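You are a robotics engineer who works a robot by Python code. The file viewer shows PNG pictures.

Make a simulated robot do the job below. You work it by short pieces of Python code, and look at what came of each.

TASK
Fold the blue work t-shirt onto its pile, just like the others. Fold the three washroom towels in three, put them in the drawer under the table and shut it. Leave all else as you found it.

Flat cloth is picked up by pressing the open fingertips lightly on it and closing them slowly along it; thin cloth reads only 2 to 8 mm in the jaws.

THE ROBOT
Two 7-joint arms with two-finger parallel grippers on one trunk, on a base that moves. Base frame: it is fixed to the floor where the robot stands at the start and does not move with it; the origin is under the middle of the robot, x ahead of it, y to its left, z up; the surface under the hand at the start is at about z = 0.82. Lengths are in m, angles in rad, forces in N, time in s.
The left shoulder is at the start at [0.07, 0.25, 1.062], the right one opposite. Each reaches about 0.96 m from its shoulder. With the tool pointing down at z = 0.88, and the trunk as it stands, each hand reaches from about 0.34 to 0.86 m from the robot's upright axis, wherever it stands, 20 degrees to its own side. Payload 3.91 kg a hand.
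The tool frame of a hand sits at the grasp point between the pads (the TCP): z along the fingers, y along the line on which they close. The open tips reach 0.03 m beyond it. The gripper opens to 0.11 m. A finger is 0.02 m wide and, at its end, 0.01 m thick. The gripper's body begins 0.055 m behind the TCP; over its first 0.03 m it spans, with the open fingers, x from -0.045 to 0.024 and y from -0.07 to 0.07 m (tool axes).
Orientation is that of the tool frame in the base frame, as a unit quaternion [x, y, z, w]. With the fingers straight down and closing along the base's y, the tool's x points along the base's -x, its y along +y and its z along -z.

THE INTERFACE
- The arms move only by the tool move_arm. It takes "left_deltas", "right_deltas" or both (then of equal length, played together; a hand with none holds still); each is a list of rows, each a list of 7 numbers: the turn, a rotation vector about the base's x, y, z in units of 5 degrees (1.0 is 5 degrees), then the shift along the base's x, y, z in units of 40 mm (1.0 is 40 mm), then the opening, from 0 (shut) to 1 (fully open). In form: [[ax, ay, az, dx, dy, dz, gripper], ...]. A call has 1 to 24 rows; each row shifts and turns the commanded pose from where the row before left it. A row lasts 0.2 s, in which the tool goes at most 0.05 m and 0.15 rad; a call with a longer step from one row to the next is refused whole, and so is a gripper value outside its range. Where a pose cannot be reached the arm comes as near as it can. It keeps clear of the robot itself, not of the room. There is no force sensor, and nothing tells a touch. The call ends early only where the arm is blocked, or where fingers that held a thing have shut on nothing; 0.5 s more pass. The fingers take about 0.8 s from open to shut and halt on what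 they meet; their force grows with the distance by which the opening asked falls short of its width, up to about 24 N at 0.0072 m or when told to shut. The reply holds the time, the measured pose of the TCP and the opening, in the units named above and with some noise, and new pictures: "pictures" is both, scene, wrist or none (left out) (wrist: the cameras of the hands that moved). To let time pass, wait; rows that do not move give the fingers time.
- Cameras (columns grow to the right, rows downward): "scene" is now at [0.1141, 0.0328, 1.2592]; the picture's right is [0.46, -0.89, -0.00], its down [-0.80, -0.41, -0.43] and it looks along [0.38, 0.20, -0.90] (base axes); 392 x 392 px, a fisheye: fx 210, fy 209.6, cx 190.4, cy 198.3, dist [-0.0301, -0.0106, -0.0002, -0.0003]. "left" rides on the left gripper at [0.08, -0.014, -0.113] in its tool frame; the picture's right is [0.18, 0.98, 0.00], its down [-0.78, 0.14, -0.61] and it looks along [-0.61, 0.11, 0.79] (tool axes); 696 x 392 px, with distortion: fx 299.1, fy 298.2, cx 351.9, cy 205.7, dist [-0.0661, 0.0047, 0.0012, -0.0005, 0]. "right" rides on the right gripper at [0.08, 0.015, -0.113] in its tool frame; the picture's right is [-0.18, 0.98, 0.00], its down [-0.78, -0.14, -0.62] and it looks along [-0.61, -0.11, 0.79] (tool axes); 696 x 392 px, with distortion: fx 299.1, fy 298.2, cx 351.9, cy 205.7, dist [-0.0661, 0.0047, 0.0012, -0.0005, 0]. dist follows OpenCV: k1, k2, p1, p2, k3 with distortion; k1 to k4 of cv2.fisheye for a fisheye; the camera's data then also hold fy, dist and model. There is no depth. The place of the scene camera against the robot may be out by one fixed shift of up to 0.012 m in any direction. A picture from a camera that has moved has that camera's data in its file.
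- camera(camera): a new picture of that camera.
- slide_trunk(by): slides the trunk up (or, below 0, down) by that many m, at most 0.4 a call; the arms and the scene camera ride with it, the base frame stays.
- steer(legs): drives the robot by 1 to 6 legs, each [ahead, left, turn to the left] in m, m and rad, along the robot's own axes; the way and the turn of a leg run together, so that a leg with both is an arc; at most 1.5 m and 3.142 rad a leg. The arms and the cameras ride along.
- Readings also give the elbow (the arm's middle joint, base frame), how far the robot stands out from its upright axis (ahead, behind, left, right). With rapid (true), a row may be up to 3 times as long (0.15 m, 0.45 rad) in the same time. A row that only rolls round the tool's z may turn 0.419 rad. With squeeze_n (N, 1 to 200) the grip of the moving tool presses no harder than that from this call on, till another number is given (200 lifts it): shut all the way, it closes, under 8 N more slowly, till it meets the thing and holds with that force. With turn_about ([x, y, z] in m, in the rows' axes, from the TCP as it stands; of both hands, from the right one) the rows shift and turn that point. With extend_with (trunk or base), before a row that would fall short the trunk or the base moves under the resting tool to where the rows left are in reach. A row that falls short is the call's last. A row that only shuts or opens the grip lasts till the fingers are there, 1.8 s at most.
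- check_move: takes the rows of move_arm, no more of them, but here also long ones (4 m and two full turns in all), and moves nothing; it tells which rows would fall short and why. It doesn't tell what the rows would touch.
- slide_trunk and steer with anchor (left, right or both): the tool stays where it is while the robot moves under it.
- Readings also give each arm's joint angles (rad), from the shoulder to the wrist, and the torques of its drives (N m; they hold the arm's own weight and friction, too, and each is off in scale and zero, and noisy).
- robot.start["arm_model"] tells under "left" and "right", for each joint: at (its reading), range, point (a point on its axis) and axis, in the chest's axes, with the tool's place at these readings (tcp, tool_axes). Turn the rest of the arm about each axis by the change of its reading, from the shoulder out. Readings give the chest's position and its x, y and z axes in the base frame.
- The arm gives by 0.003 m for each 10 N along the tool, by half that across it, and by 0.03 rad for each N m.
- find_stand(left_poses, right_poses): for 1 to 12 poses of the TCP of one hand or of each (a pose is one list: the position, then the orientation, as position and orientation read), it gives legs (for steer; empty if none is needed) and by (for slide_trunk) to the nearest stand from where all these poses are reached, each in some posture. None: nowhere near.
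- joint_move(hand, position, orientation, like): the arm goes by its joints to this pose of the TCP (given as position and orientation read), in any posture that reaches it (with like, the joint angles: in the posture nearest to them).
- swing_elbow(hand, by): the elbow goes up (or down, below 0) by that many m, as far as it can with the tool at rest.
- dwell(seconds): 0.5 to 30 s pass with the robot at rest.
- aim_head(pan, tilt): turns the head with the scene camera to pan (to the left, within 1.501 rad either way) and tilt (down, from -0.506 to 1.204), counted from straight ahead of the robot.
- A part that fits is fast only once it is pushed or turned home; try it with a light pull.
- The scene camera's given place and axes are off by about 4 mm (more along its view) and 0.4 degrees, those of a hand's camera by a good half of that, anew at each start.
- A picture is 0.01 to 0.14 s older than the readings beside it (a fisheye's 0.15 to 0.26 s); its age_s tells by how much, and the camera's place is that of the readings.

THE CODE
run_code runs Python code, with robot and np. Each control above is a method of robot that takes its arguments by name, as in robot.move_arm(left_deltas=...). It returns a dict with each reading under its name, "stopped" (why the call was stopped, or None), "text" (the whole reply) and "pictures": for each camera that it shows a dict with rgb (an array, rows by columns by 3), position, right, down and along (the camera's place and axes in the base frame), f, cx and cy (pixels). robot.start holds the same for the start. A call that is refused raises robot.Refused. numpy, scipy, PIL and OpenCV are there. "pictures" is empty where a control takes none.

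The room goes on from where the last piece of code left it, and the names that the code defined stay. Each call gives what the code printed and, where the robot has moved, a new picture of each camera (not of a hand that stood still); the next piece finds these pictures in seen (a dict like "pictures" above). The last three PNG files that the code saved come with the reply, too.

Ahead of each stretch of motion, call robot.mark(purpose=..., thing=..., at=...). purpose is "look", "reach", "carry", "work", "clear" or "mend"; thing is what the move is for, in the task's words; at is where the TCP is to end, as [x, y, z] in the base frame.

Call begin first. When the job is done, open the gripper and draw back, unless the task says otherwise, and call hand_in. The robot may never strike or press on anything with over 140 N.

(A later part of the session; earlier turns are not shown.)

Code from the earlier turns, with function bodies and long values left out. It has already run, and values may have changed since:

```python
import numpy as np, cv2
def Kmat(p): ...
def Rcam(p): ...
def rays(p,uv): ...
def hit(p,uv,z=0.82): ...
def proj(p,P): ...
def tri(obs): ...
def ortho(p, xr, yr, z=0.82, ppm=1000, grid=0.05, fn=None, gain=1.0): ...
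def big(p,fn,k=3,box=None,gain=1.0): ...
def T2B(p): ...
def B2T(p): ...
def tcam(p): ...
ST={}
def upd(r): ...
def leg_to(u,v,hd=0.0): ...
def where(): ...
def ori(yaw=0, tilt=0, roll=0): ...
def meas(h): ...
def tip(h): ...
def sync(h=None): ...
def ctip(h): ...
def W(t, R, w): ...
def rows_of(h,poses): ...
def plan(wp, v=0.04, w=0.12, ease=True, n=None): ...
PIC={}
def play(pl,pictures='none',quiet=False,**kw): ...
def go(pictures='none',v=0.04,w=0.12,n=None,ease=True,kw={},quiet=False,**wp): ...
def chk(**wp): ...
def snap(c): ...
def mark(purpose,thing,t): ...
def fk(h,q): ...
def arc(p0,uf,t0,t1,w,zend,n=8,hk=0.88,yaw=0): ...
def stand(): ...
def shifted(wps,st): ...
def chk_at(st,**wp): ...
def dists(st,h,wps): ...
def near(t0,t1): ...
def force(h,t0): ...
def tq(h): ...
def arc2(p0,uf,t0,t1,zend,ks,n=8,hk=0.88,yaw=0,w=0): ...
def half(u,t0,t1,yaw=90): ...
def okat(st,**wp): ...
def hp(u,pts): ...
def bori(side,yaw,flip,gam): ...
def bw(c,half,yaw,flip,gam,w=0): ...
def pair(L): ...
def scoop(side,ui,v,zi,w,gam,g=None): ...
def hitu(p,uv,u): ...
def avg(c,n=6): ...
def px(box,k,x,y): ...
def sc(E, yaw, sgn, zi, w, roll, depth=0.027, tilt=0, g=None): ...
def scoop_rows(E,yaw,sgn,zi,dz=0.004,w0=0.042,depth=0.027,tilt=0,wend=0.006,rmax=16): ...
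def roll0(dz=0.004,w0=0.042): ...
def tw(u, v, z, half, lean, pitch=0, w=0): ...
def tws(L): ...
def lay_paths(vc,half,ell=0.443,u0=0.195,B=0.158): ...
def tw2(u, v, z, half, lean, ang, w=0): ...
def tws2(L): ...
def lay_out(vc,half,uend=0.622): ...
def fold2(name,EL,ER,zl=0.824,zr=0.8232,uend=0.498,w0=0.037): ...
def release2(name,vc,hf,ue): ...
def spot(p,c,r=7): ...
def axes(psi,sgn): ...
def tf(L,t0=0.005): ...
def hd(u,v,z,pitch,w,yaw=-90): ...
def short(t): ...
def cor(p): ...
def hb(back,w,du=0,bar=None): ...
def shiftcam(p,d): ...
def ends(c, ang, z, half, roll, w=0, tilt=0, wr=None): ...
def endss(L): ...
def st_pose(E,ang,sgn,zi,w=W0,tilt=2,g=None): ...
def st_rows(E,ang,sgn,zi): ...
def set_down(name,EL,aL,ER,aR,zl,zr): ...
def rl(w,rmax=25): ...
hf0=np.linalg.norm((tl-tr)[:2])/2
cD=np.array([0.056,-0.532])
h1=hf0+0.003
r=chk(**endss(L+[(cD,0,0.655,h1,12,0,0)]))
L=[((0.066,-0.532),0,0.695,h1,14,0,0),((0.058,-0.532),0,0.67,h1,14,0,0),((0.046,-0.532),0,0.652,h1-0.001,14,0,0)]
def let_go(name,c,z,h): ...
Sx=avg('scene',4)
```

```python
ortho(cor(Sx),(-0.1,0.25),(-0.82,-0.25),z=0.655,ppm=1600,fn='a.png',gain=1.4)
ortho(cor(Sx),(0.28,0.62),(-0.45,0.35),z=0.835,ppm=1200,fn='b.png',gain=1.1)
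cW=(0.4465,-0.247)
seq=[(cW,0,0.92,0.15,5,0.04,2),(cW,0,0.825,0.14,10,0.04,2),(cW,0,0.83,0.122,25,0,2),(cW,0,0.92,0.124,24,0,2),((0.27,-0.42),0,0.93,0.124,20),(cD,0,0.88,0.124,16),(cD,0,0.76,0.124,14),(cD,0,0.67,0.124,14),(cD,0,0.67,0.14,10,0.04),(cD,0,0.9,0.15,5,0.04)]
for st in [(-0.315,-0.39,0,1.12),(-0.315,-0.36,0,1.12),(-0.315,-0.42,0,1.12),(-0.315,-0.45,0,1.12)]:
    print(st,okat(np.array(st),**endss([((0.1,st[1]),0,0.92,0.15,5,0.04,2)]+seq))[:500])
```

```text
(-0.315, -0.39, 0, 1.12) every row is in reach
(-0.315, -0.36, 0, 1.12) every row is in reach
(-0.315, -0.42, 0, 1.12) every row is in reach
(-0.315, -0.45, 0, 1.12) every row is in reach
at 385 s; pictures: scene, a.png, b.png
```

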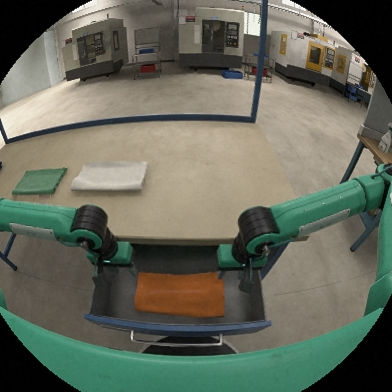

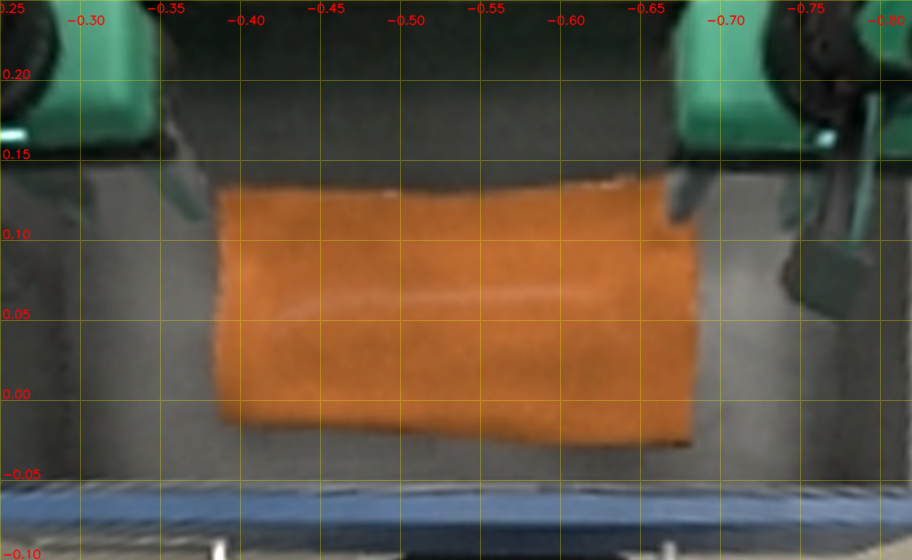

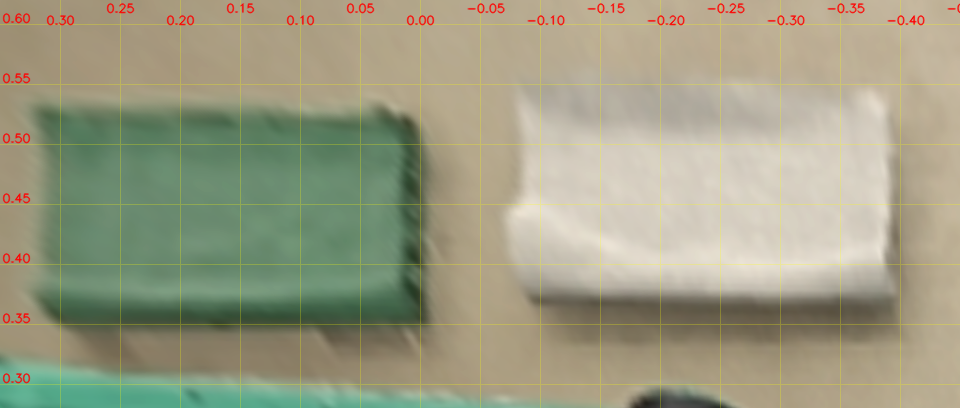

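```python
stW=np.array([-0.315,-0.39]); d=stW-stand()[:2]; cH=(cW[0]-d[0],cW[1]-d[1]); hdg=np.degrees(stand()[2])
L=[((0.085,-0.525),0,0.88,0.147,5,0.046,0),((0.22,-0.48),0,0.925,0.149,5,0.046,1),(cH,0,0.925,0.147,6,0.046,3)]
mark('reach','white towel',[0.4465,-0.10,0.955])
go(**endss(L),v=0.045)
r=upd(robot.steer(legs=[leg_to(*stW,0.0)])); sync(); where()
L1=avg('left',3);R1=avg('right',3)
ortho(L1,(0.33,0.60),(-0.19,0.01),z=0.835,ppm=3200,grid=0.02,fn='a.png',gain=0.9)
ortho(R1,(0.33,0.60),(-0.49,-0.29),z=0.835,ppm=3200,grid=0.02,fn='b.png',gain=0.9)
```

```text
left tip [ 0.45   -0.2761  0.9233] err mm [ 2.2 -0.6 -1.7] w 0.0452
right tip [ 0.45   -0.5697  0.9224] err mm [ 2.3 -0.2 -2.6] w 0.0451
base T [-0.315 -0.392] 0.0 chest z 1.1198 t 390.7
left [ 0.4485 -0.1043  0.953 ] w 0.0452 z [ 0.05 -0.11 -0.99] y [ 0.01  0.99 -0.11] q [ 1.65  0.6  -1.65  1.08 -1.43  1.48 -2.67] elb [0.1  0.07 1.14]
right [ 0.4476 -0.404   0.952 ] w 0.0451 z [ 0.05  0.1  -0.99] y [0.   0.99 0.1 ] q [ 1.67  0.11 -1.72  0.88 -1.37  1.42 -2.37] elb [ 0.15 -0.67  1.16]
at 391 s; pictures: scene, right, left, a.png, b.png
```

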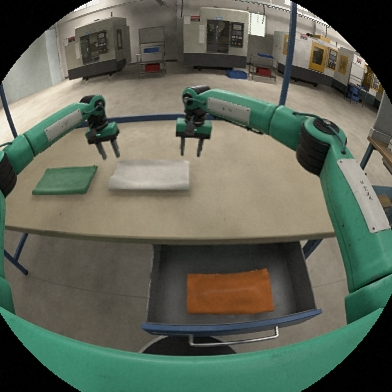

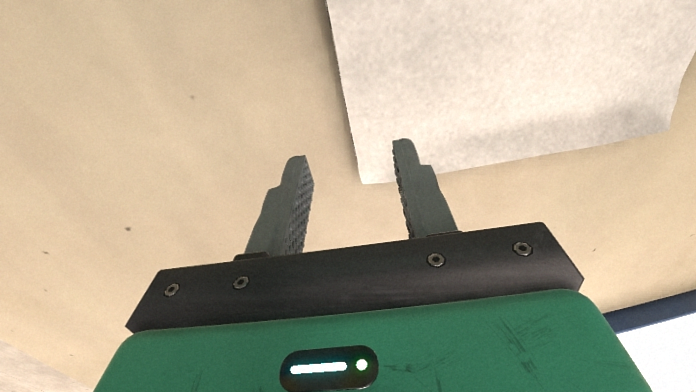

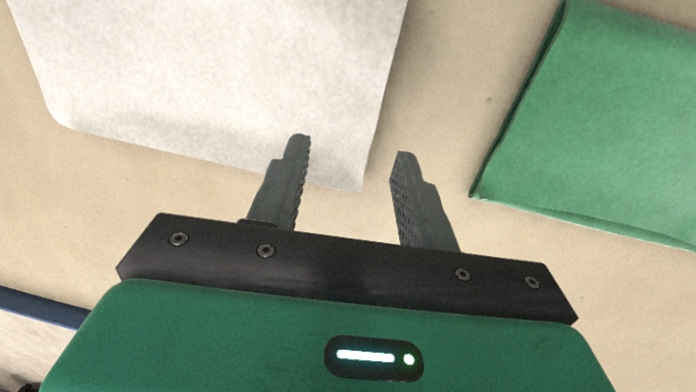

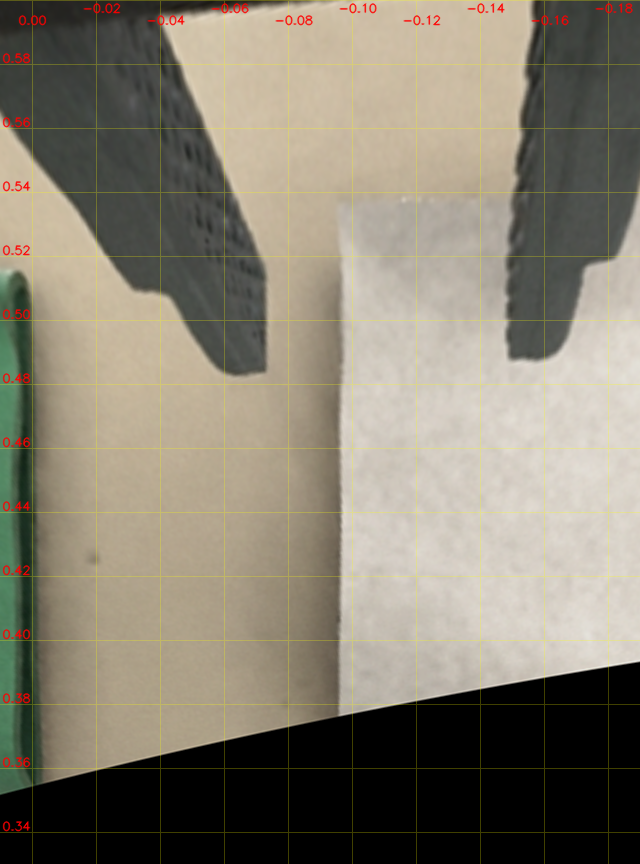

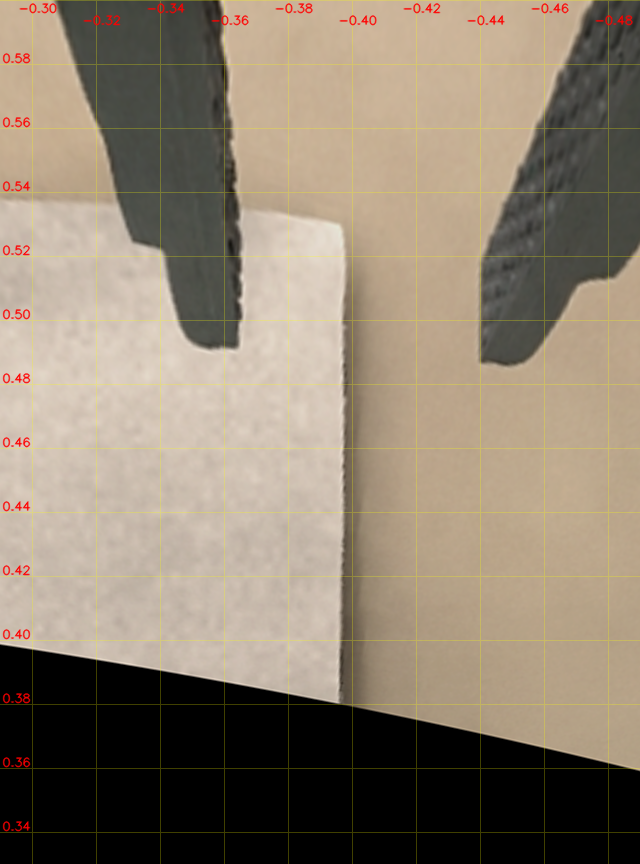

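```python
def grab(name,EL,aL,ER,aR,zl,zr):
    set_down(name,EL,aL,ER,aR,zl,zr)
    el=(tip('left')-ctip('left'))[2]; er=(tip('right')-ctip('right'))[2]
    if min(el,er)<0.001: print('no touch'); return None,None
    zl+=np.clip(el-0.0045,-0.004,0.003); zr+=np.clip(er-0.0045,-0.004,0.003); print(zl,zr)
    RL,RR=st_rows(EL,aL,-1,zl),st_rows(ER,aR,1,zr)
    play({'left':RL[:4],'right':RR[:4]},pictures='wrist')
    big(PIC['left'],'a.png',4,box=(220,40,520,260));big(PIC['right'],'b.png',4,box=(200,40,500,260))
    return RL,RR
EL=np.array([0.455,-0.0965]); ER=np.array([0.45,-0.398])
RL,RR=grab('white towel',EL,0,ER,0,0.8305,0.828)
```

```text
left tip [ 0.455  -0.1078  0.8314] err mm [-0.1 -0.1  4.3] w 0.0454
right tip [ 0.4496 -0.3865  0.8288] err mm [-0.4  0.2  4.1] w 0.0452
left outer [ 0.4549 -0.0854  0.8281] inner [ 0.455  -0.1303  0.8348]
right outer [ 0.4497 -0.4088  0.8254] inner [ 0.4496 -0.3641  0.8321]
0.8303288068919225 0.8276335629176107
left tip [ 0.4548 -0.116   0.8318] err mm [-0.2  1.5  4.6] w 0.0266
right tip [ 0.4502 -0.3786  0.8292] err mm [ 0.1 -1.6  4.7] w 0.0259
at 394 s; pictures: scene, right, left, a.png, b.png
```

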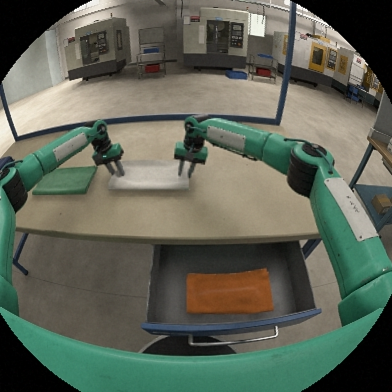

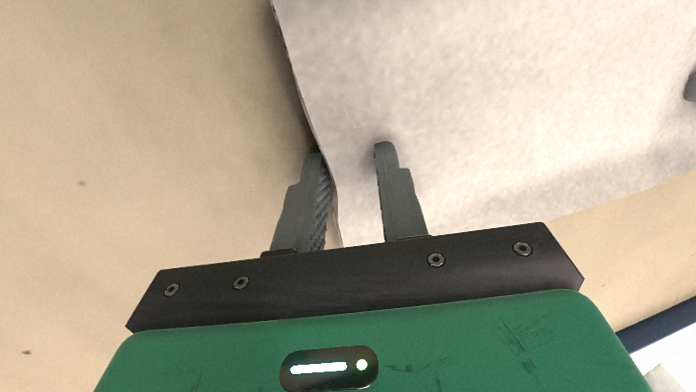

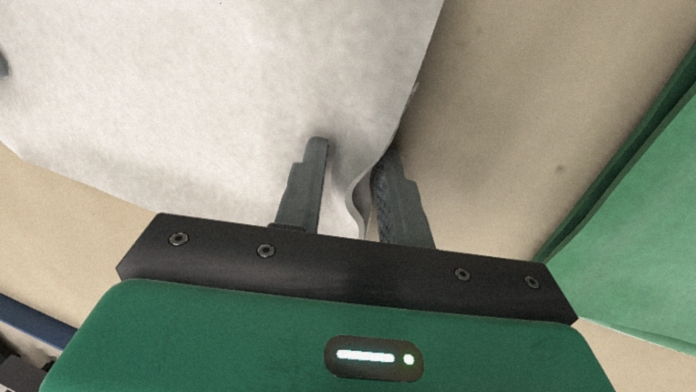

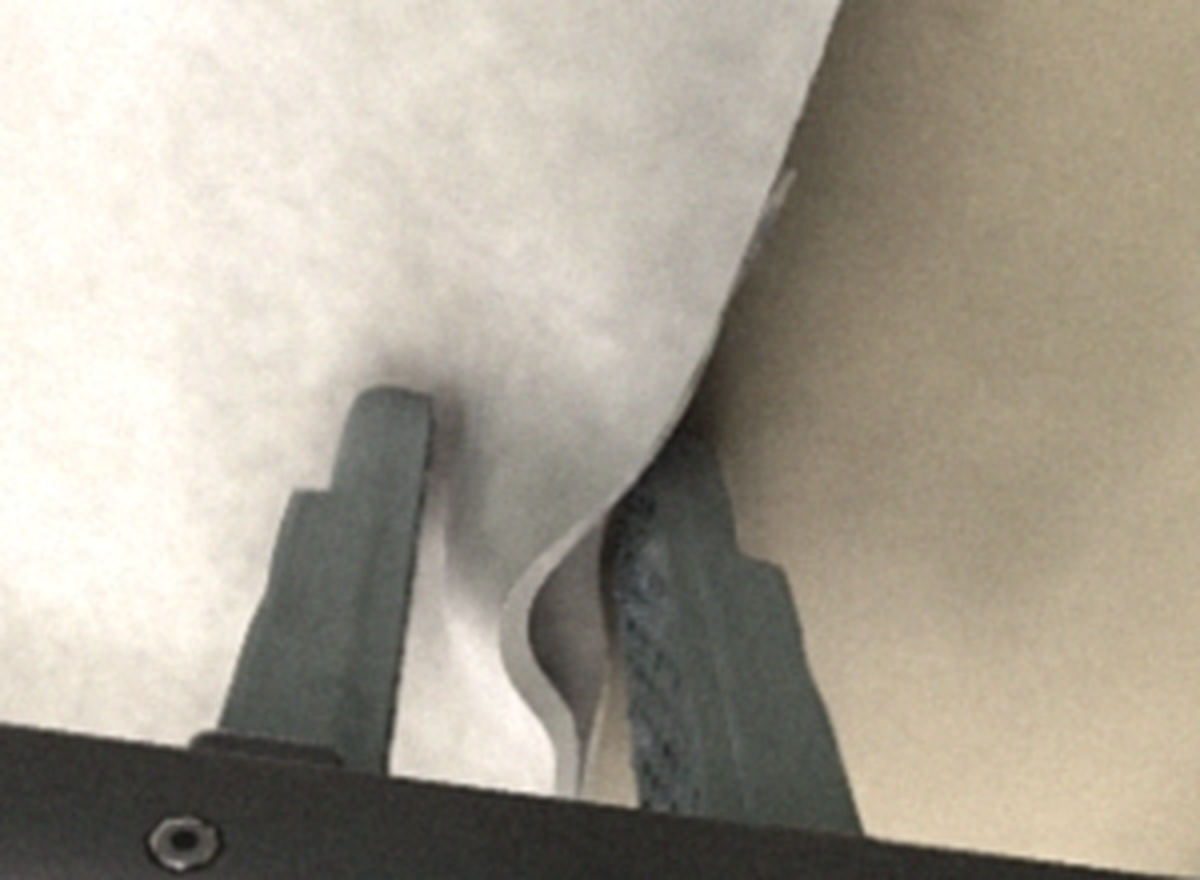

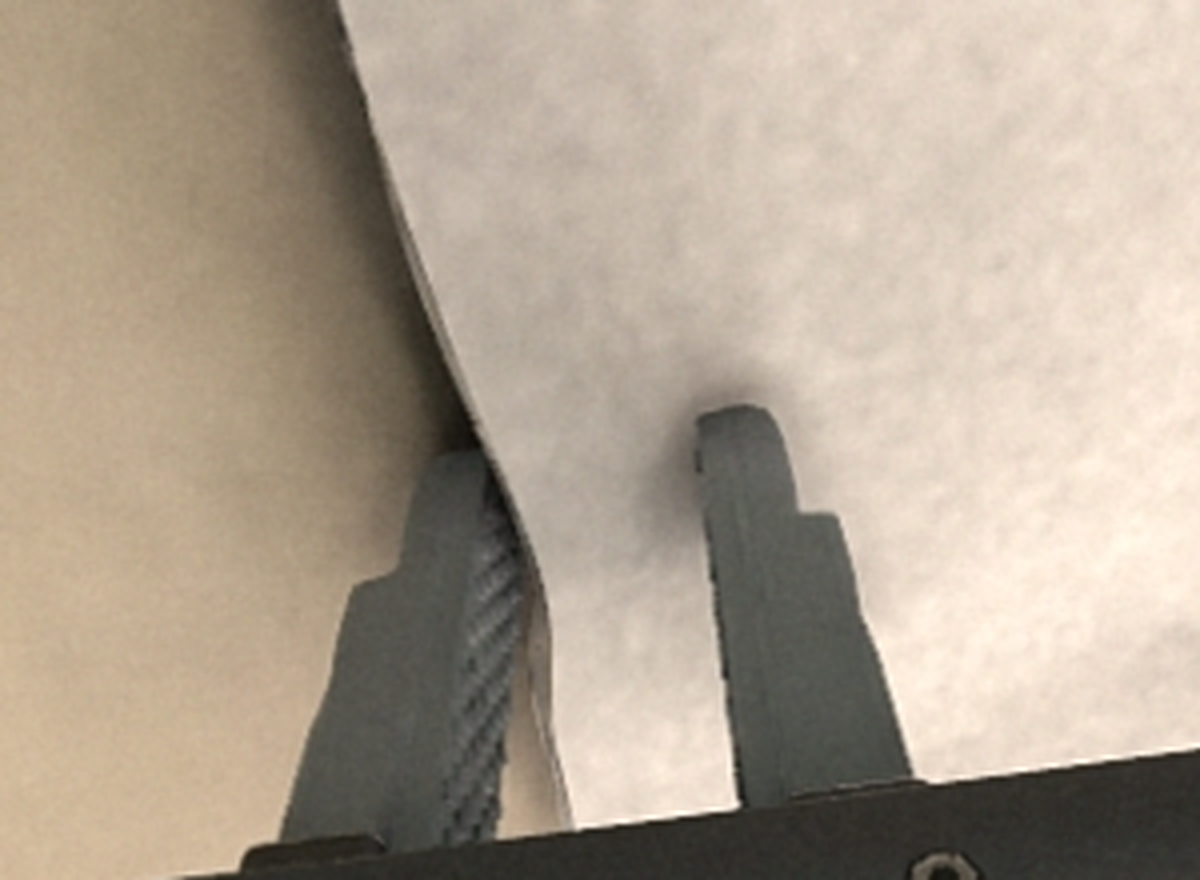

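```python
def finish_lift(name,RL,RR,dv=-0.02):
    play({'left':RL[4:],'right':RR[4:]},pictures='wrist')
    big(PIC['left'],'a.png',4,box=(220,40,520,260));big(PIC['right'],'b.png',4,box=(200,40,500,260))
    tl,tr=ctip('left'),ctip('right'); c0=(tl+tr)/2; hf0=np.linalg.norm((tl-tr)[:2])/2; ang0=np.degrees(np.arctan2(-(tl-tr)[0],(tl-tr)[1])); print(c0,hf0,ang0)
    if min(ST['left_grip_width'],ST['right_grip_width'])>0.008:
        mark('carry',name,[0.056,-0.532+hf0,0.71])
        go(**endss([(c0,ang0,0.86,hf0+0.002,25,0,2),(c0+np.array([-0.025,dv,0]),ang0,0.92,hf0+0.003,24,0,2)]),v=0.025,pictures='both')
        Sx=avg('scene',3); big(Sx,'c.png',6,box=(70,100,290,220),gain=1.1)
    return c0,hf0,ang0
c0,hf0,ang0=finish_lift('white towel',RL,RR)
```

```text
left tip [ 0.4552 -0.1236  0.8329] err mm [0.1 1.5 5. ] w 0.0095
right tip [ 0.4499 -0.3705  0.8296] err mm [-0.3 -1.   4.5] w 0.0081
[ 0.4525     -0.24725     0.82644548] 0.12221341942116137 -1.1721252958117578
left tip [ 0.4303 -0.1426  0.9202] err mm [ 0.2 -0.6  0.2] w 0.0076
right tip [ 0.4242 -0.3919  0.9202] err mm [-0.7  0.6  0.2] w 0.0077
at 397 s; pictures: scene, right, left, a.png, b.png, c.png
```

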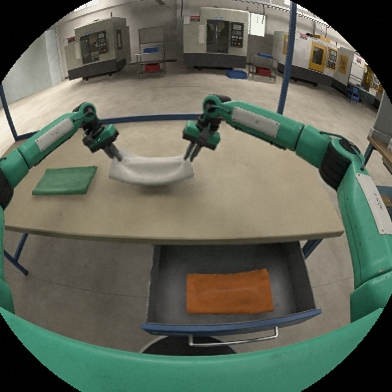

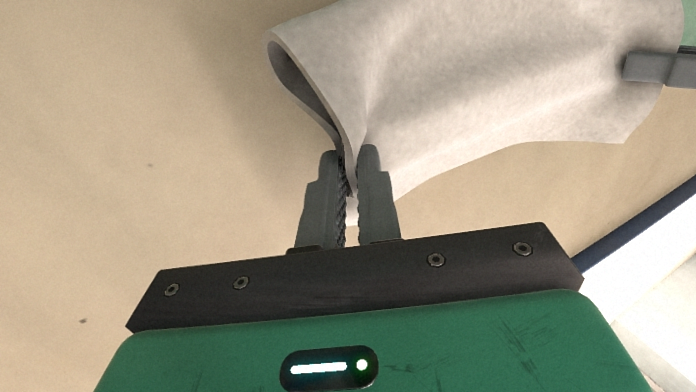

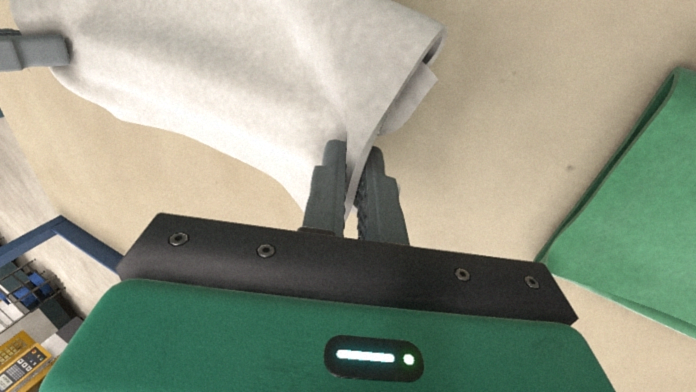

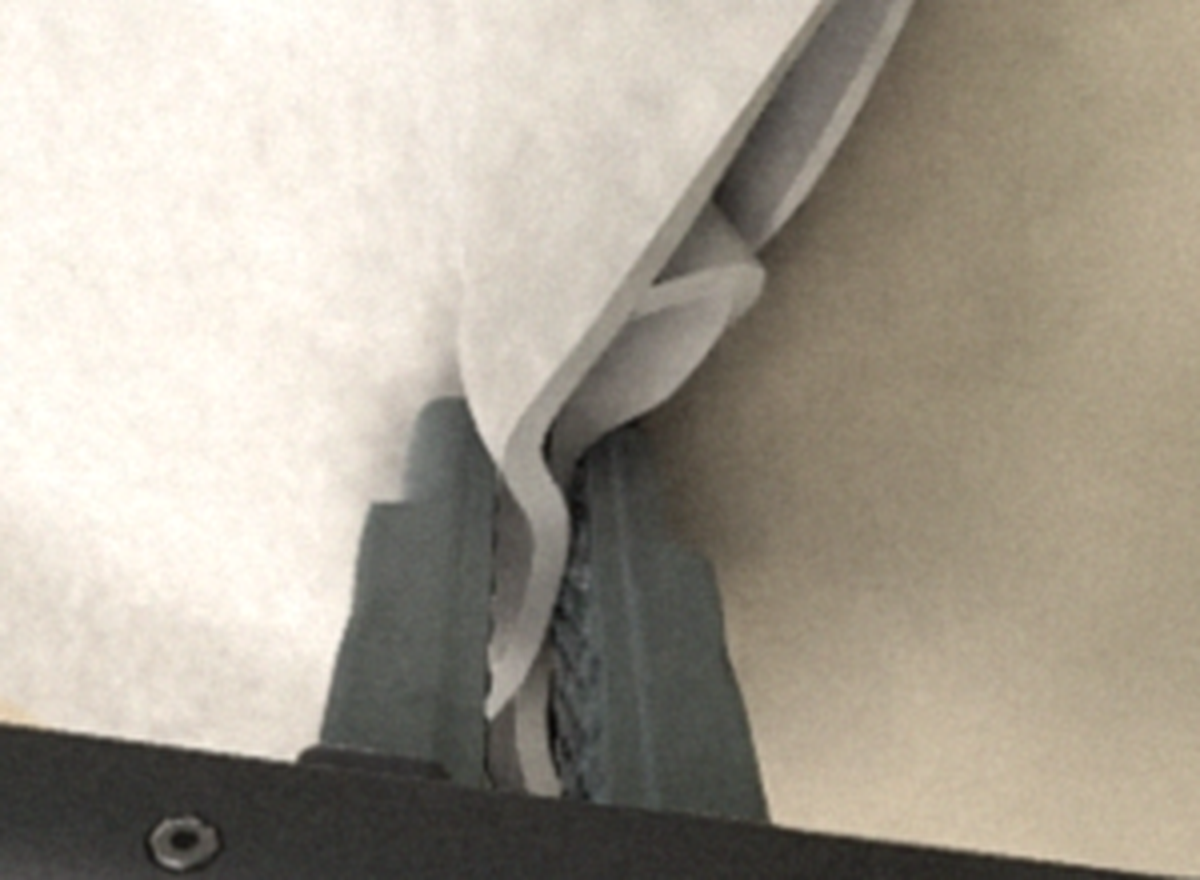

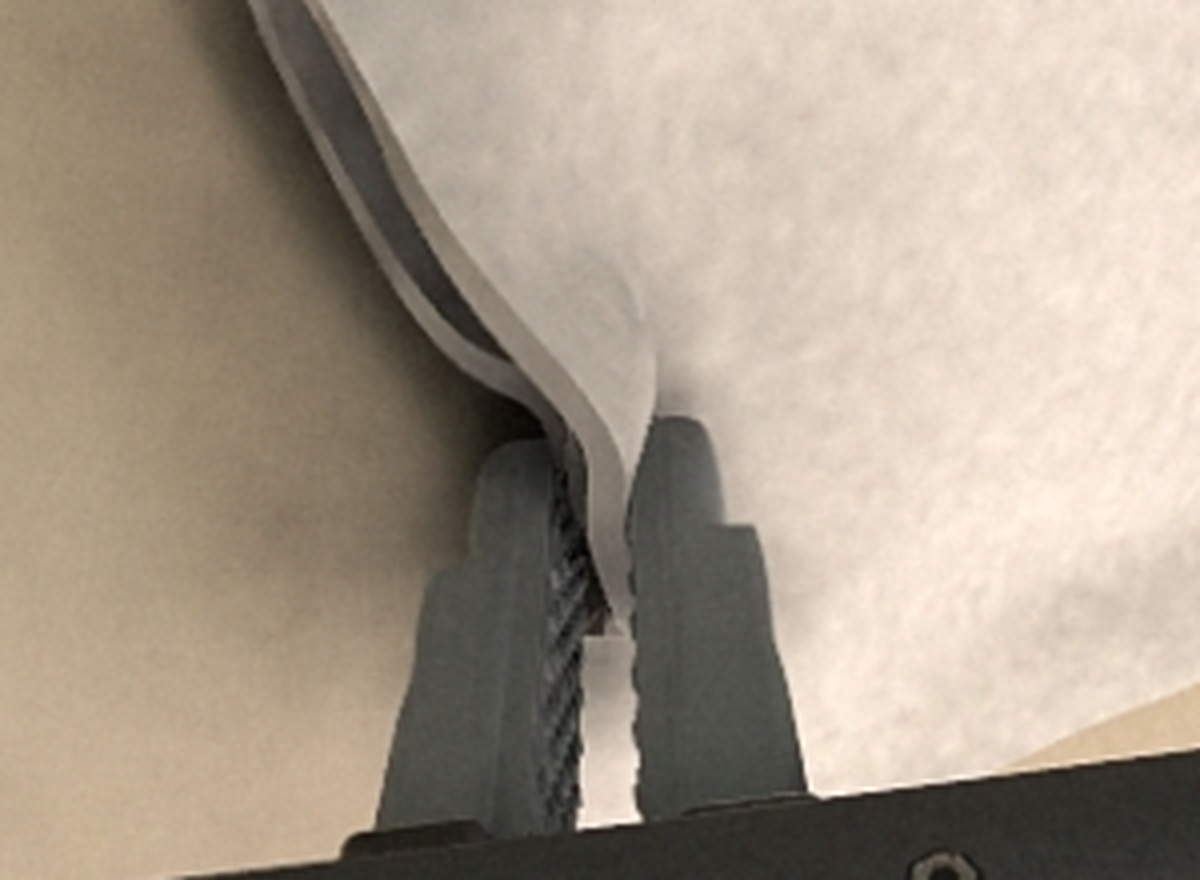

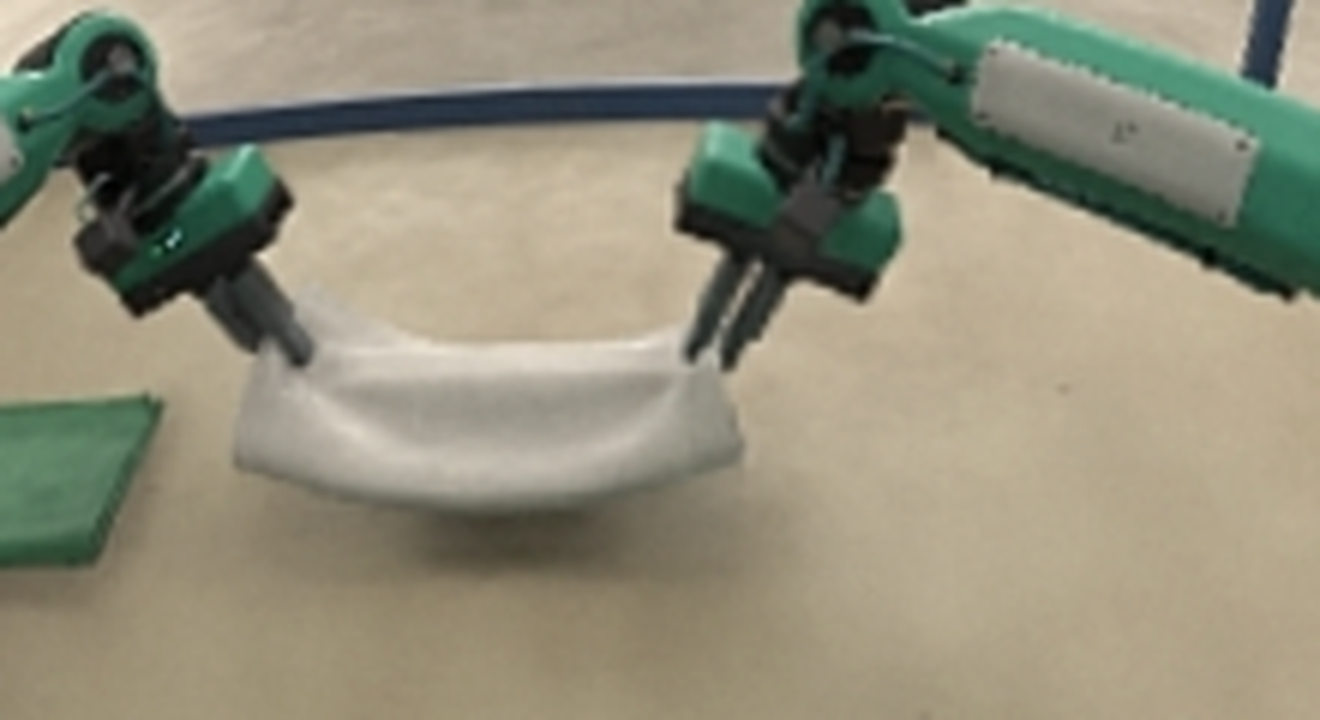

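```python
cD=np.array([0.06,-0.533]); h1=hf0+0.002
L=[((0.30,-0.385),-1,0.935,h1,22,0,2),((0.14,-0.50),-1,0.925,h1,19,0,1),(cD,-1,0.86,h1,16,0,0),(cD+[0.004,0],-1,0.745,h1,15,0,0)]
r=chk(**endss(L+[(cD,0,0.67,h1,14,0,0)]))
if 'every row' in r['text']:
    go(**endss(L),v=0.034,pictures='both')
    Sx=avg('scene',3); big(Sx,'a.png',5,box=(120,200,330,350),gain=1.3); big(PIC['left'],'b.png',2);big(PIC['right'],'c.png',2)
```

```text
every row is in reach
left tip [ 0.0655 -0.4109  0.7452] err mm [-0.5 -2.   0.1] w 0.0074
right tip [ 0.0603 -0.6581  0.7454] err mm [-1.4 -1.1  0.3] w 0.0077
at 402 s; pictures: scene, right, left, a.png, b.png, c.png
```

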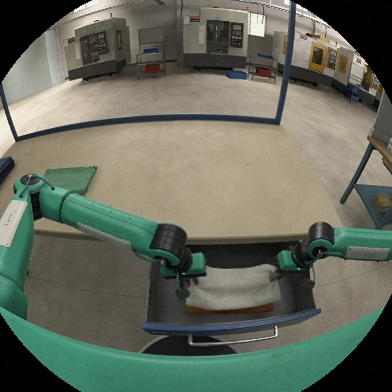

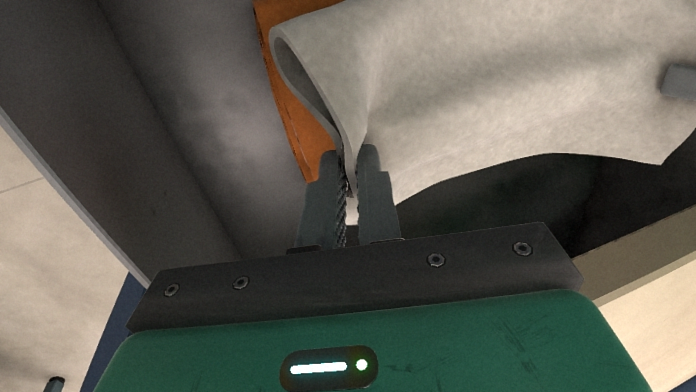

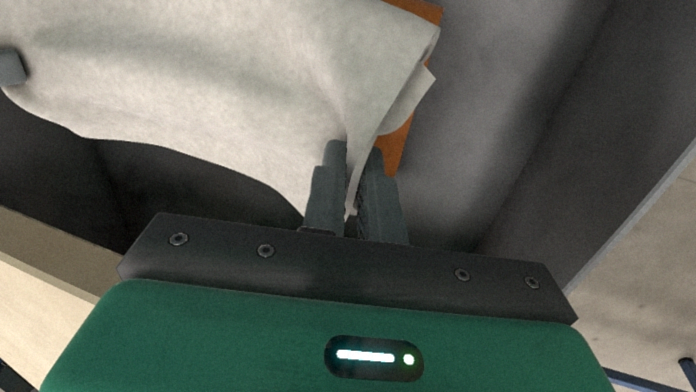

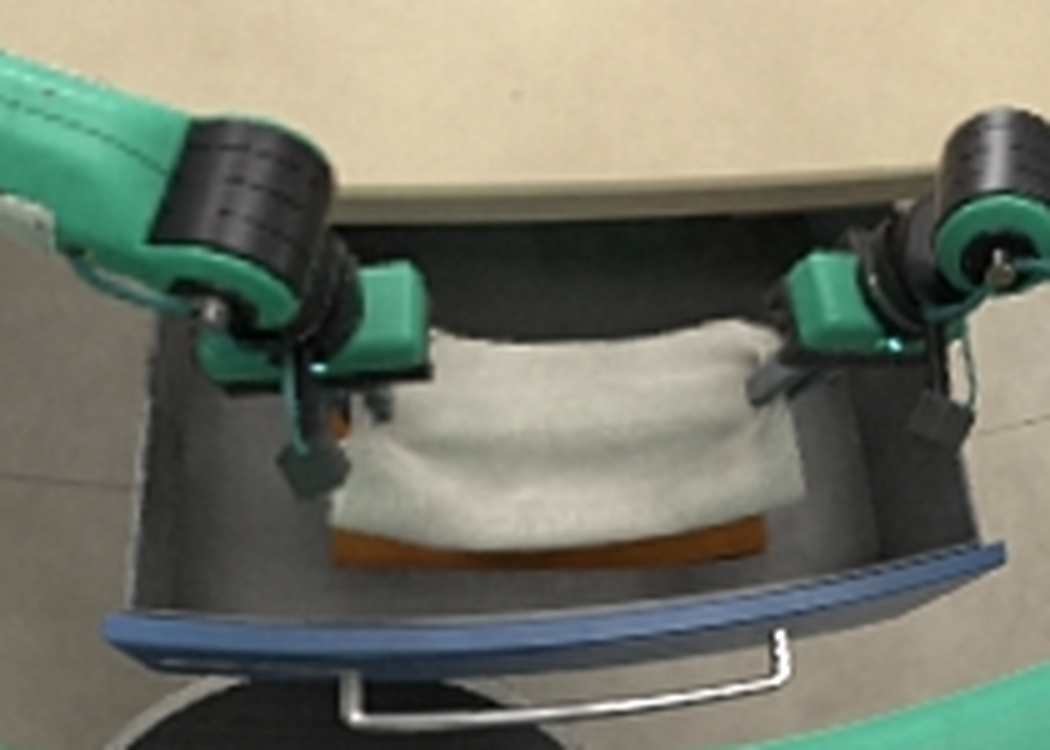

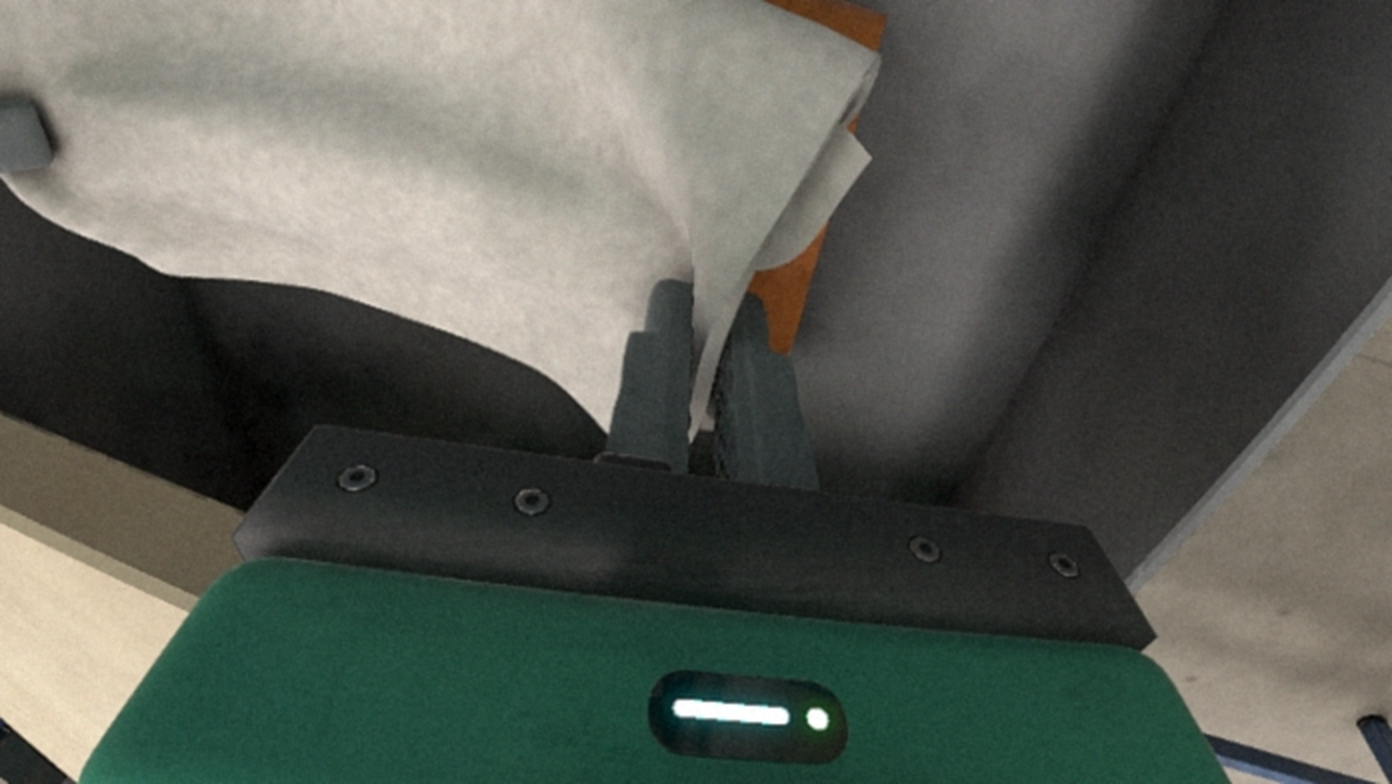

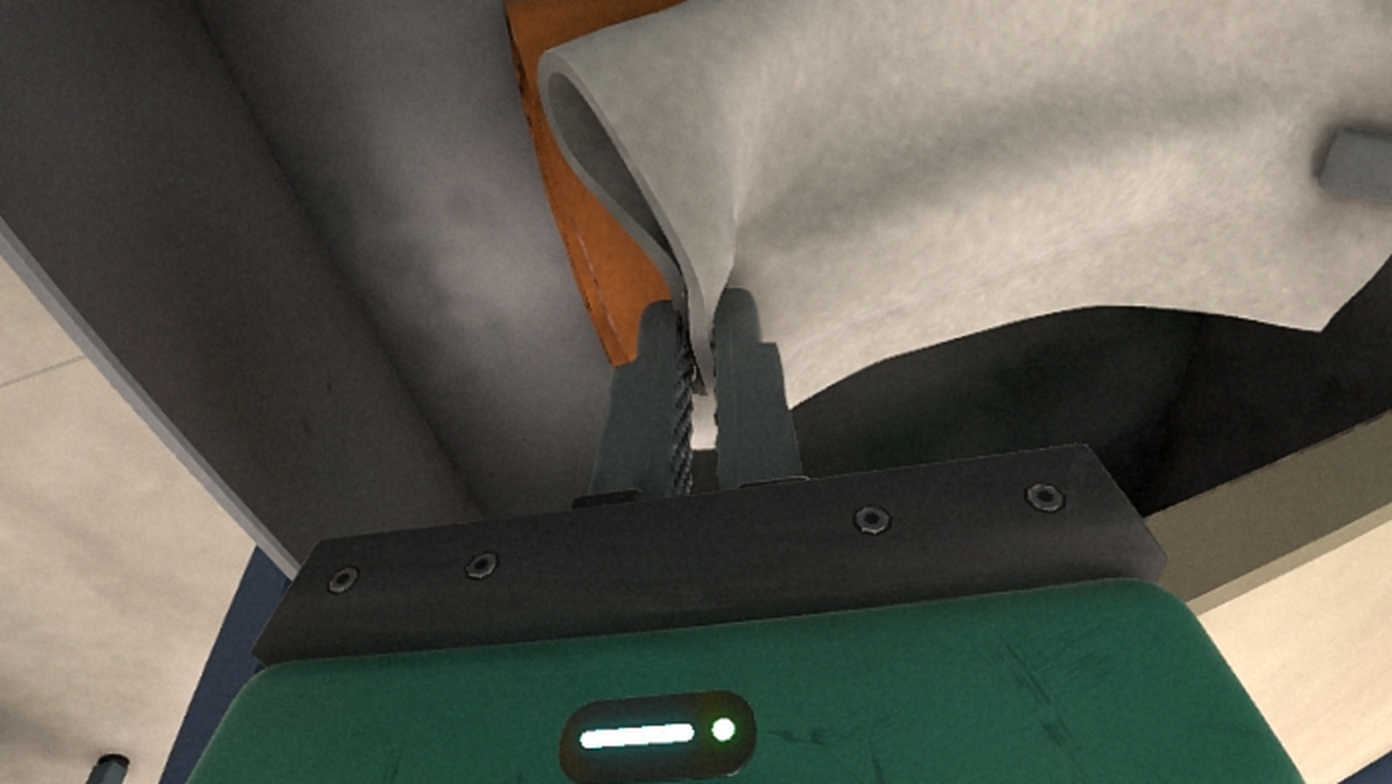

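```python
L=[((0.07,-0.533),-1,0.715,h1,15,0,0),((0.062,-0.533),-1,0.69,h1,15,0,0),((0.048,-0.533),-1,0.671,h1-0.001,15,0,0)]
go(**endss(L),v=0.018,pictures='both')
Sx=avg('scene',3); big(Sx,'a.png',5,box=(120,200,330,350),gain=1.3); big(PIC['left'],'b.png',2);big(PIC['right'],'c.png',2)
```

```text
left tip [ 0.0502 -0.4094  0.6719] err mm [0.1 0.6 0.8] w 0.0074
right tip [ 0.0455 -0.6555  0.6721] err mm [-0.2  0.5  1. ] w 0.0076
at 404 s; pictures: scene, right, left, a.png, b.png, c.png
```

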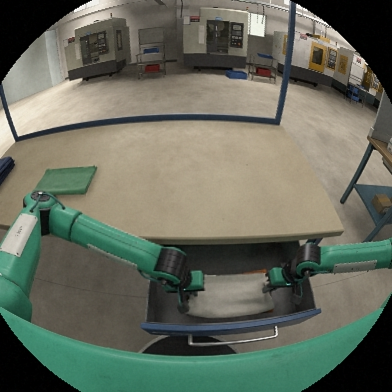

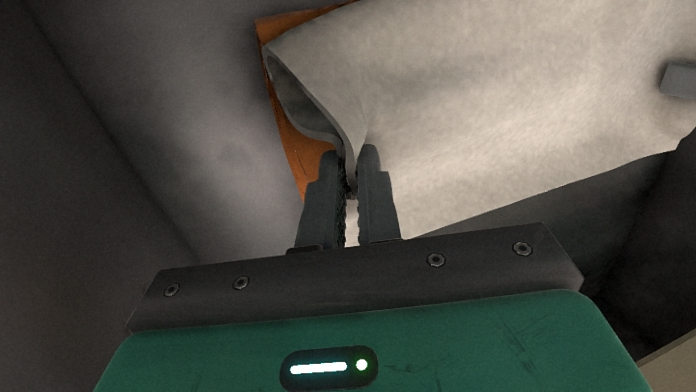

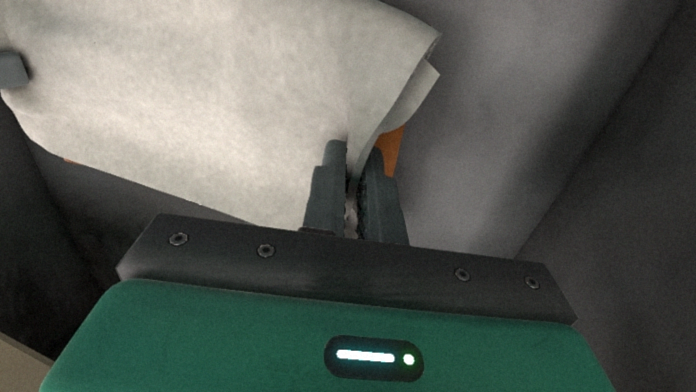

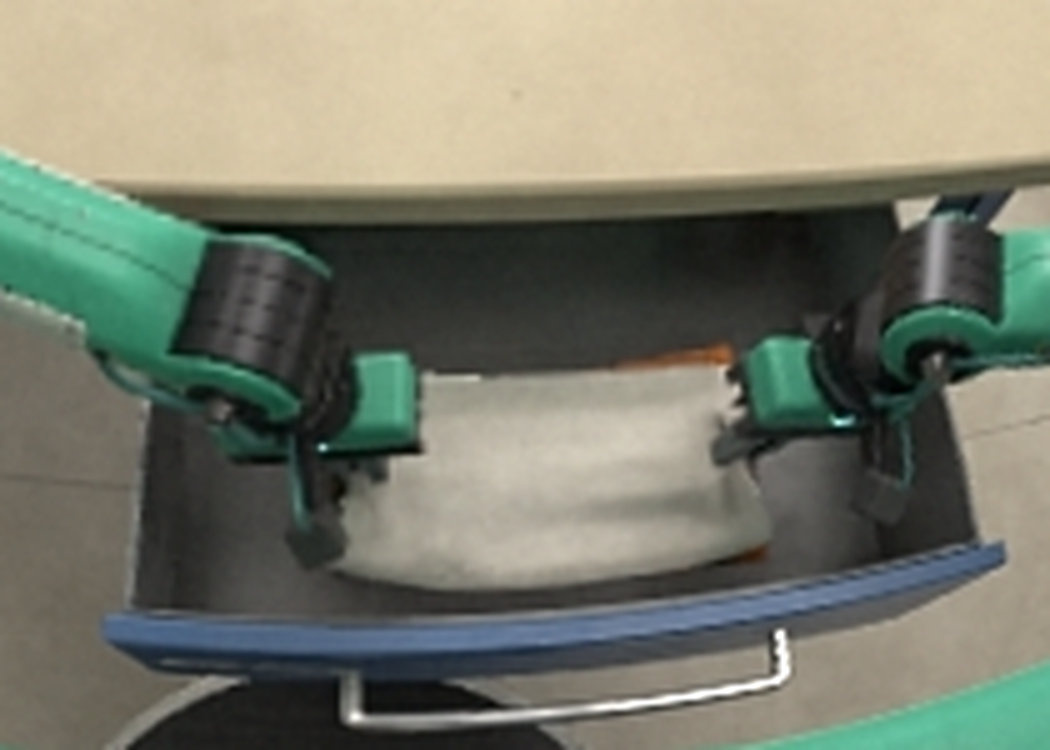

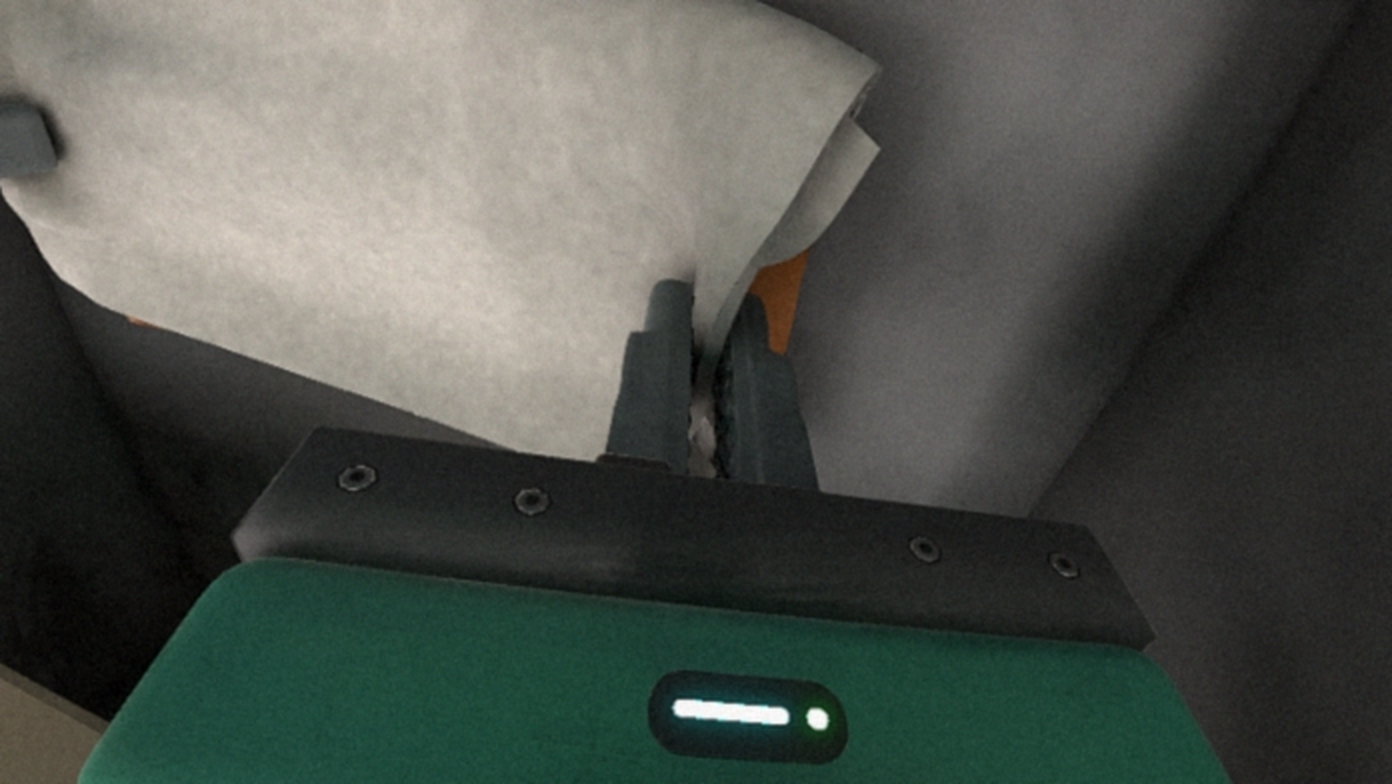

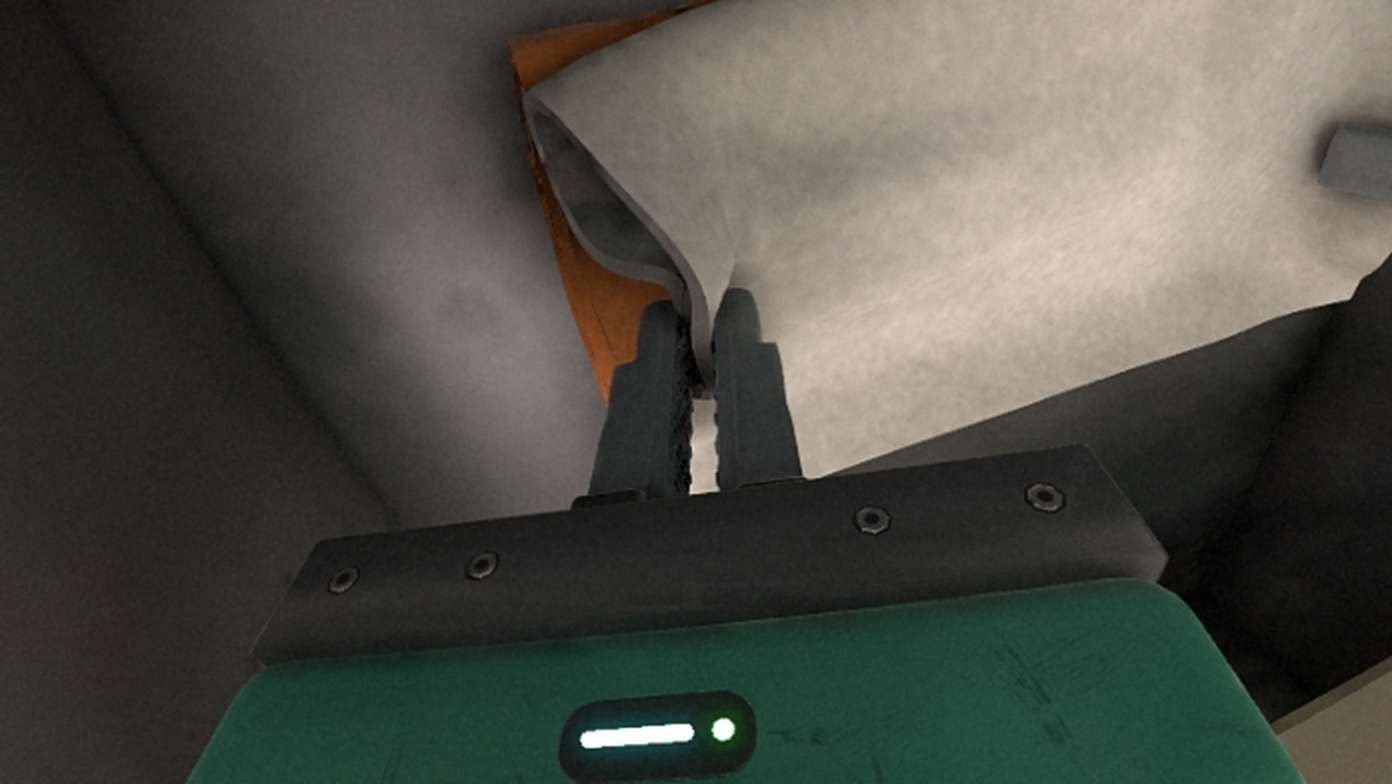

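```python
c=(0.064,-0.533)
go(**endss([(c,0,0.670,h1-0.001,15,0,0)]),n=2,quiet=True)
let_go('white towel',c,0.670,h1-0.001)
Sx=avg('scene',4); ortho(cor(Sx),(-0.1,0.25),(-0.82,-0.25),z=0.67,ppm=1600,fn='a.png',gain=1.3); big(PIC['left'],'b.png',2);big(PIC['right'],'c.png',2)
```

```text
left tip [ 0.0638 -0.3878  0.8008] err mm [-0.2 -0.2  0.9] w 0.0448
right tip [ 0.0636 -0.678   0.8004] err mm [-0.4  0.1  0.4] w 0.0447
at 408 s; pictures: scene, right, left, a.png, b.png, c.png
```

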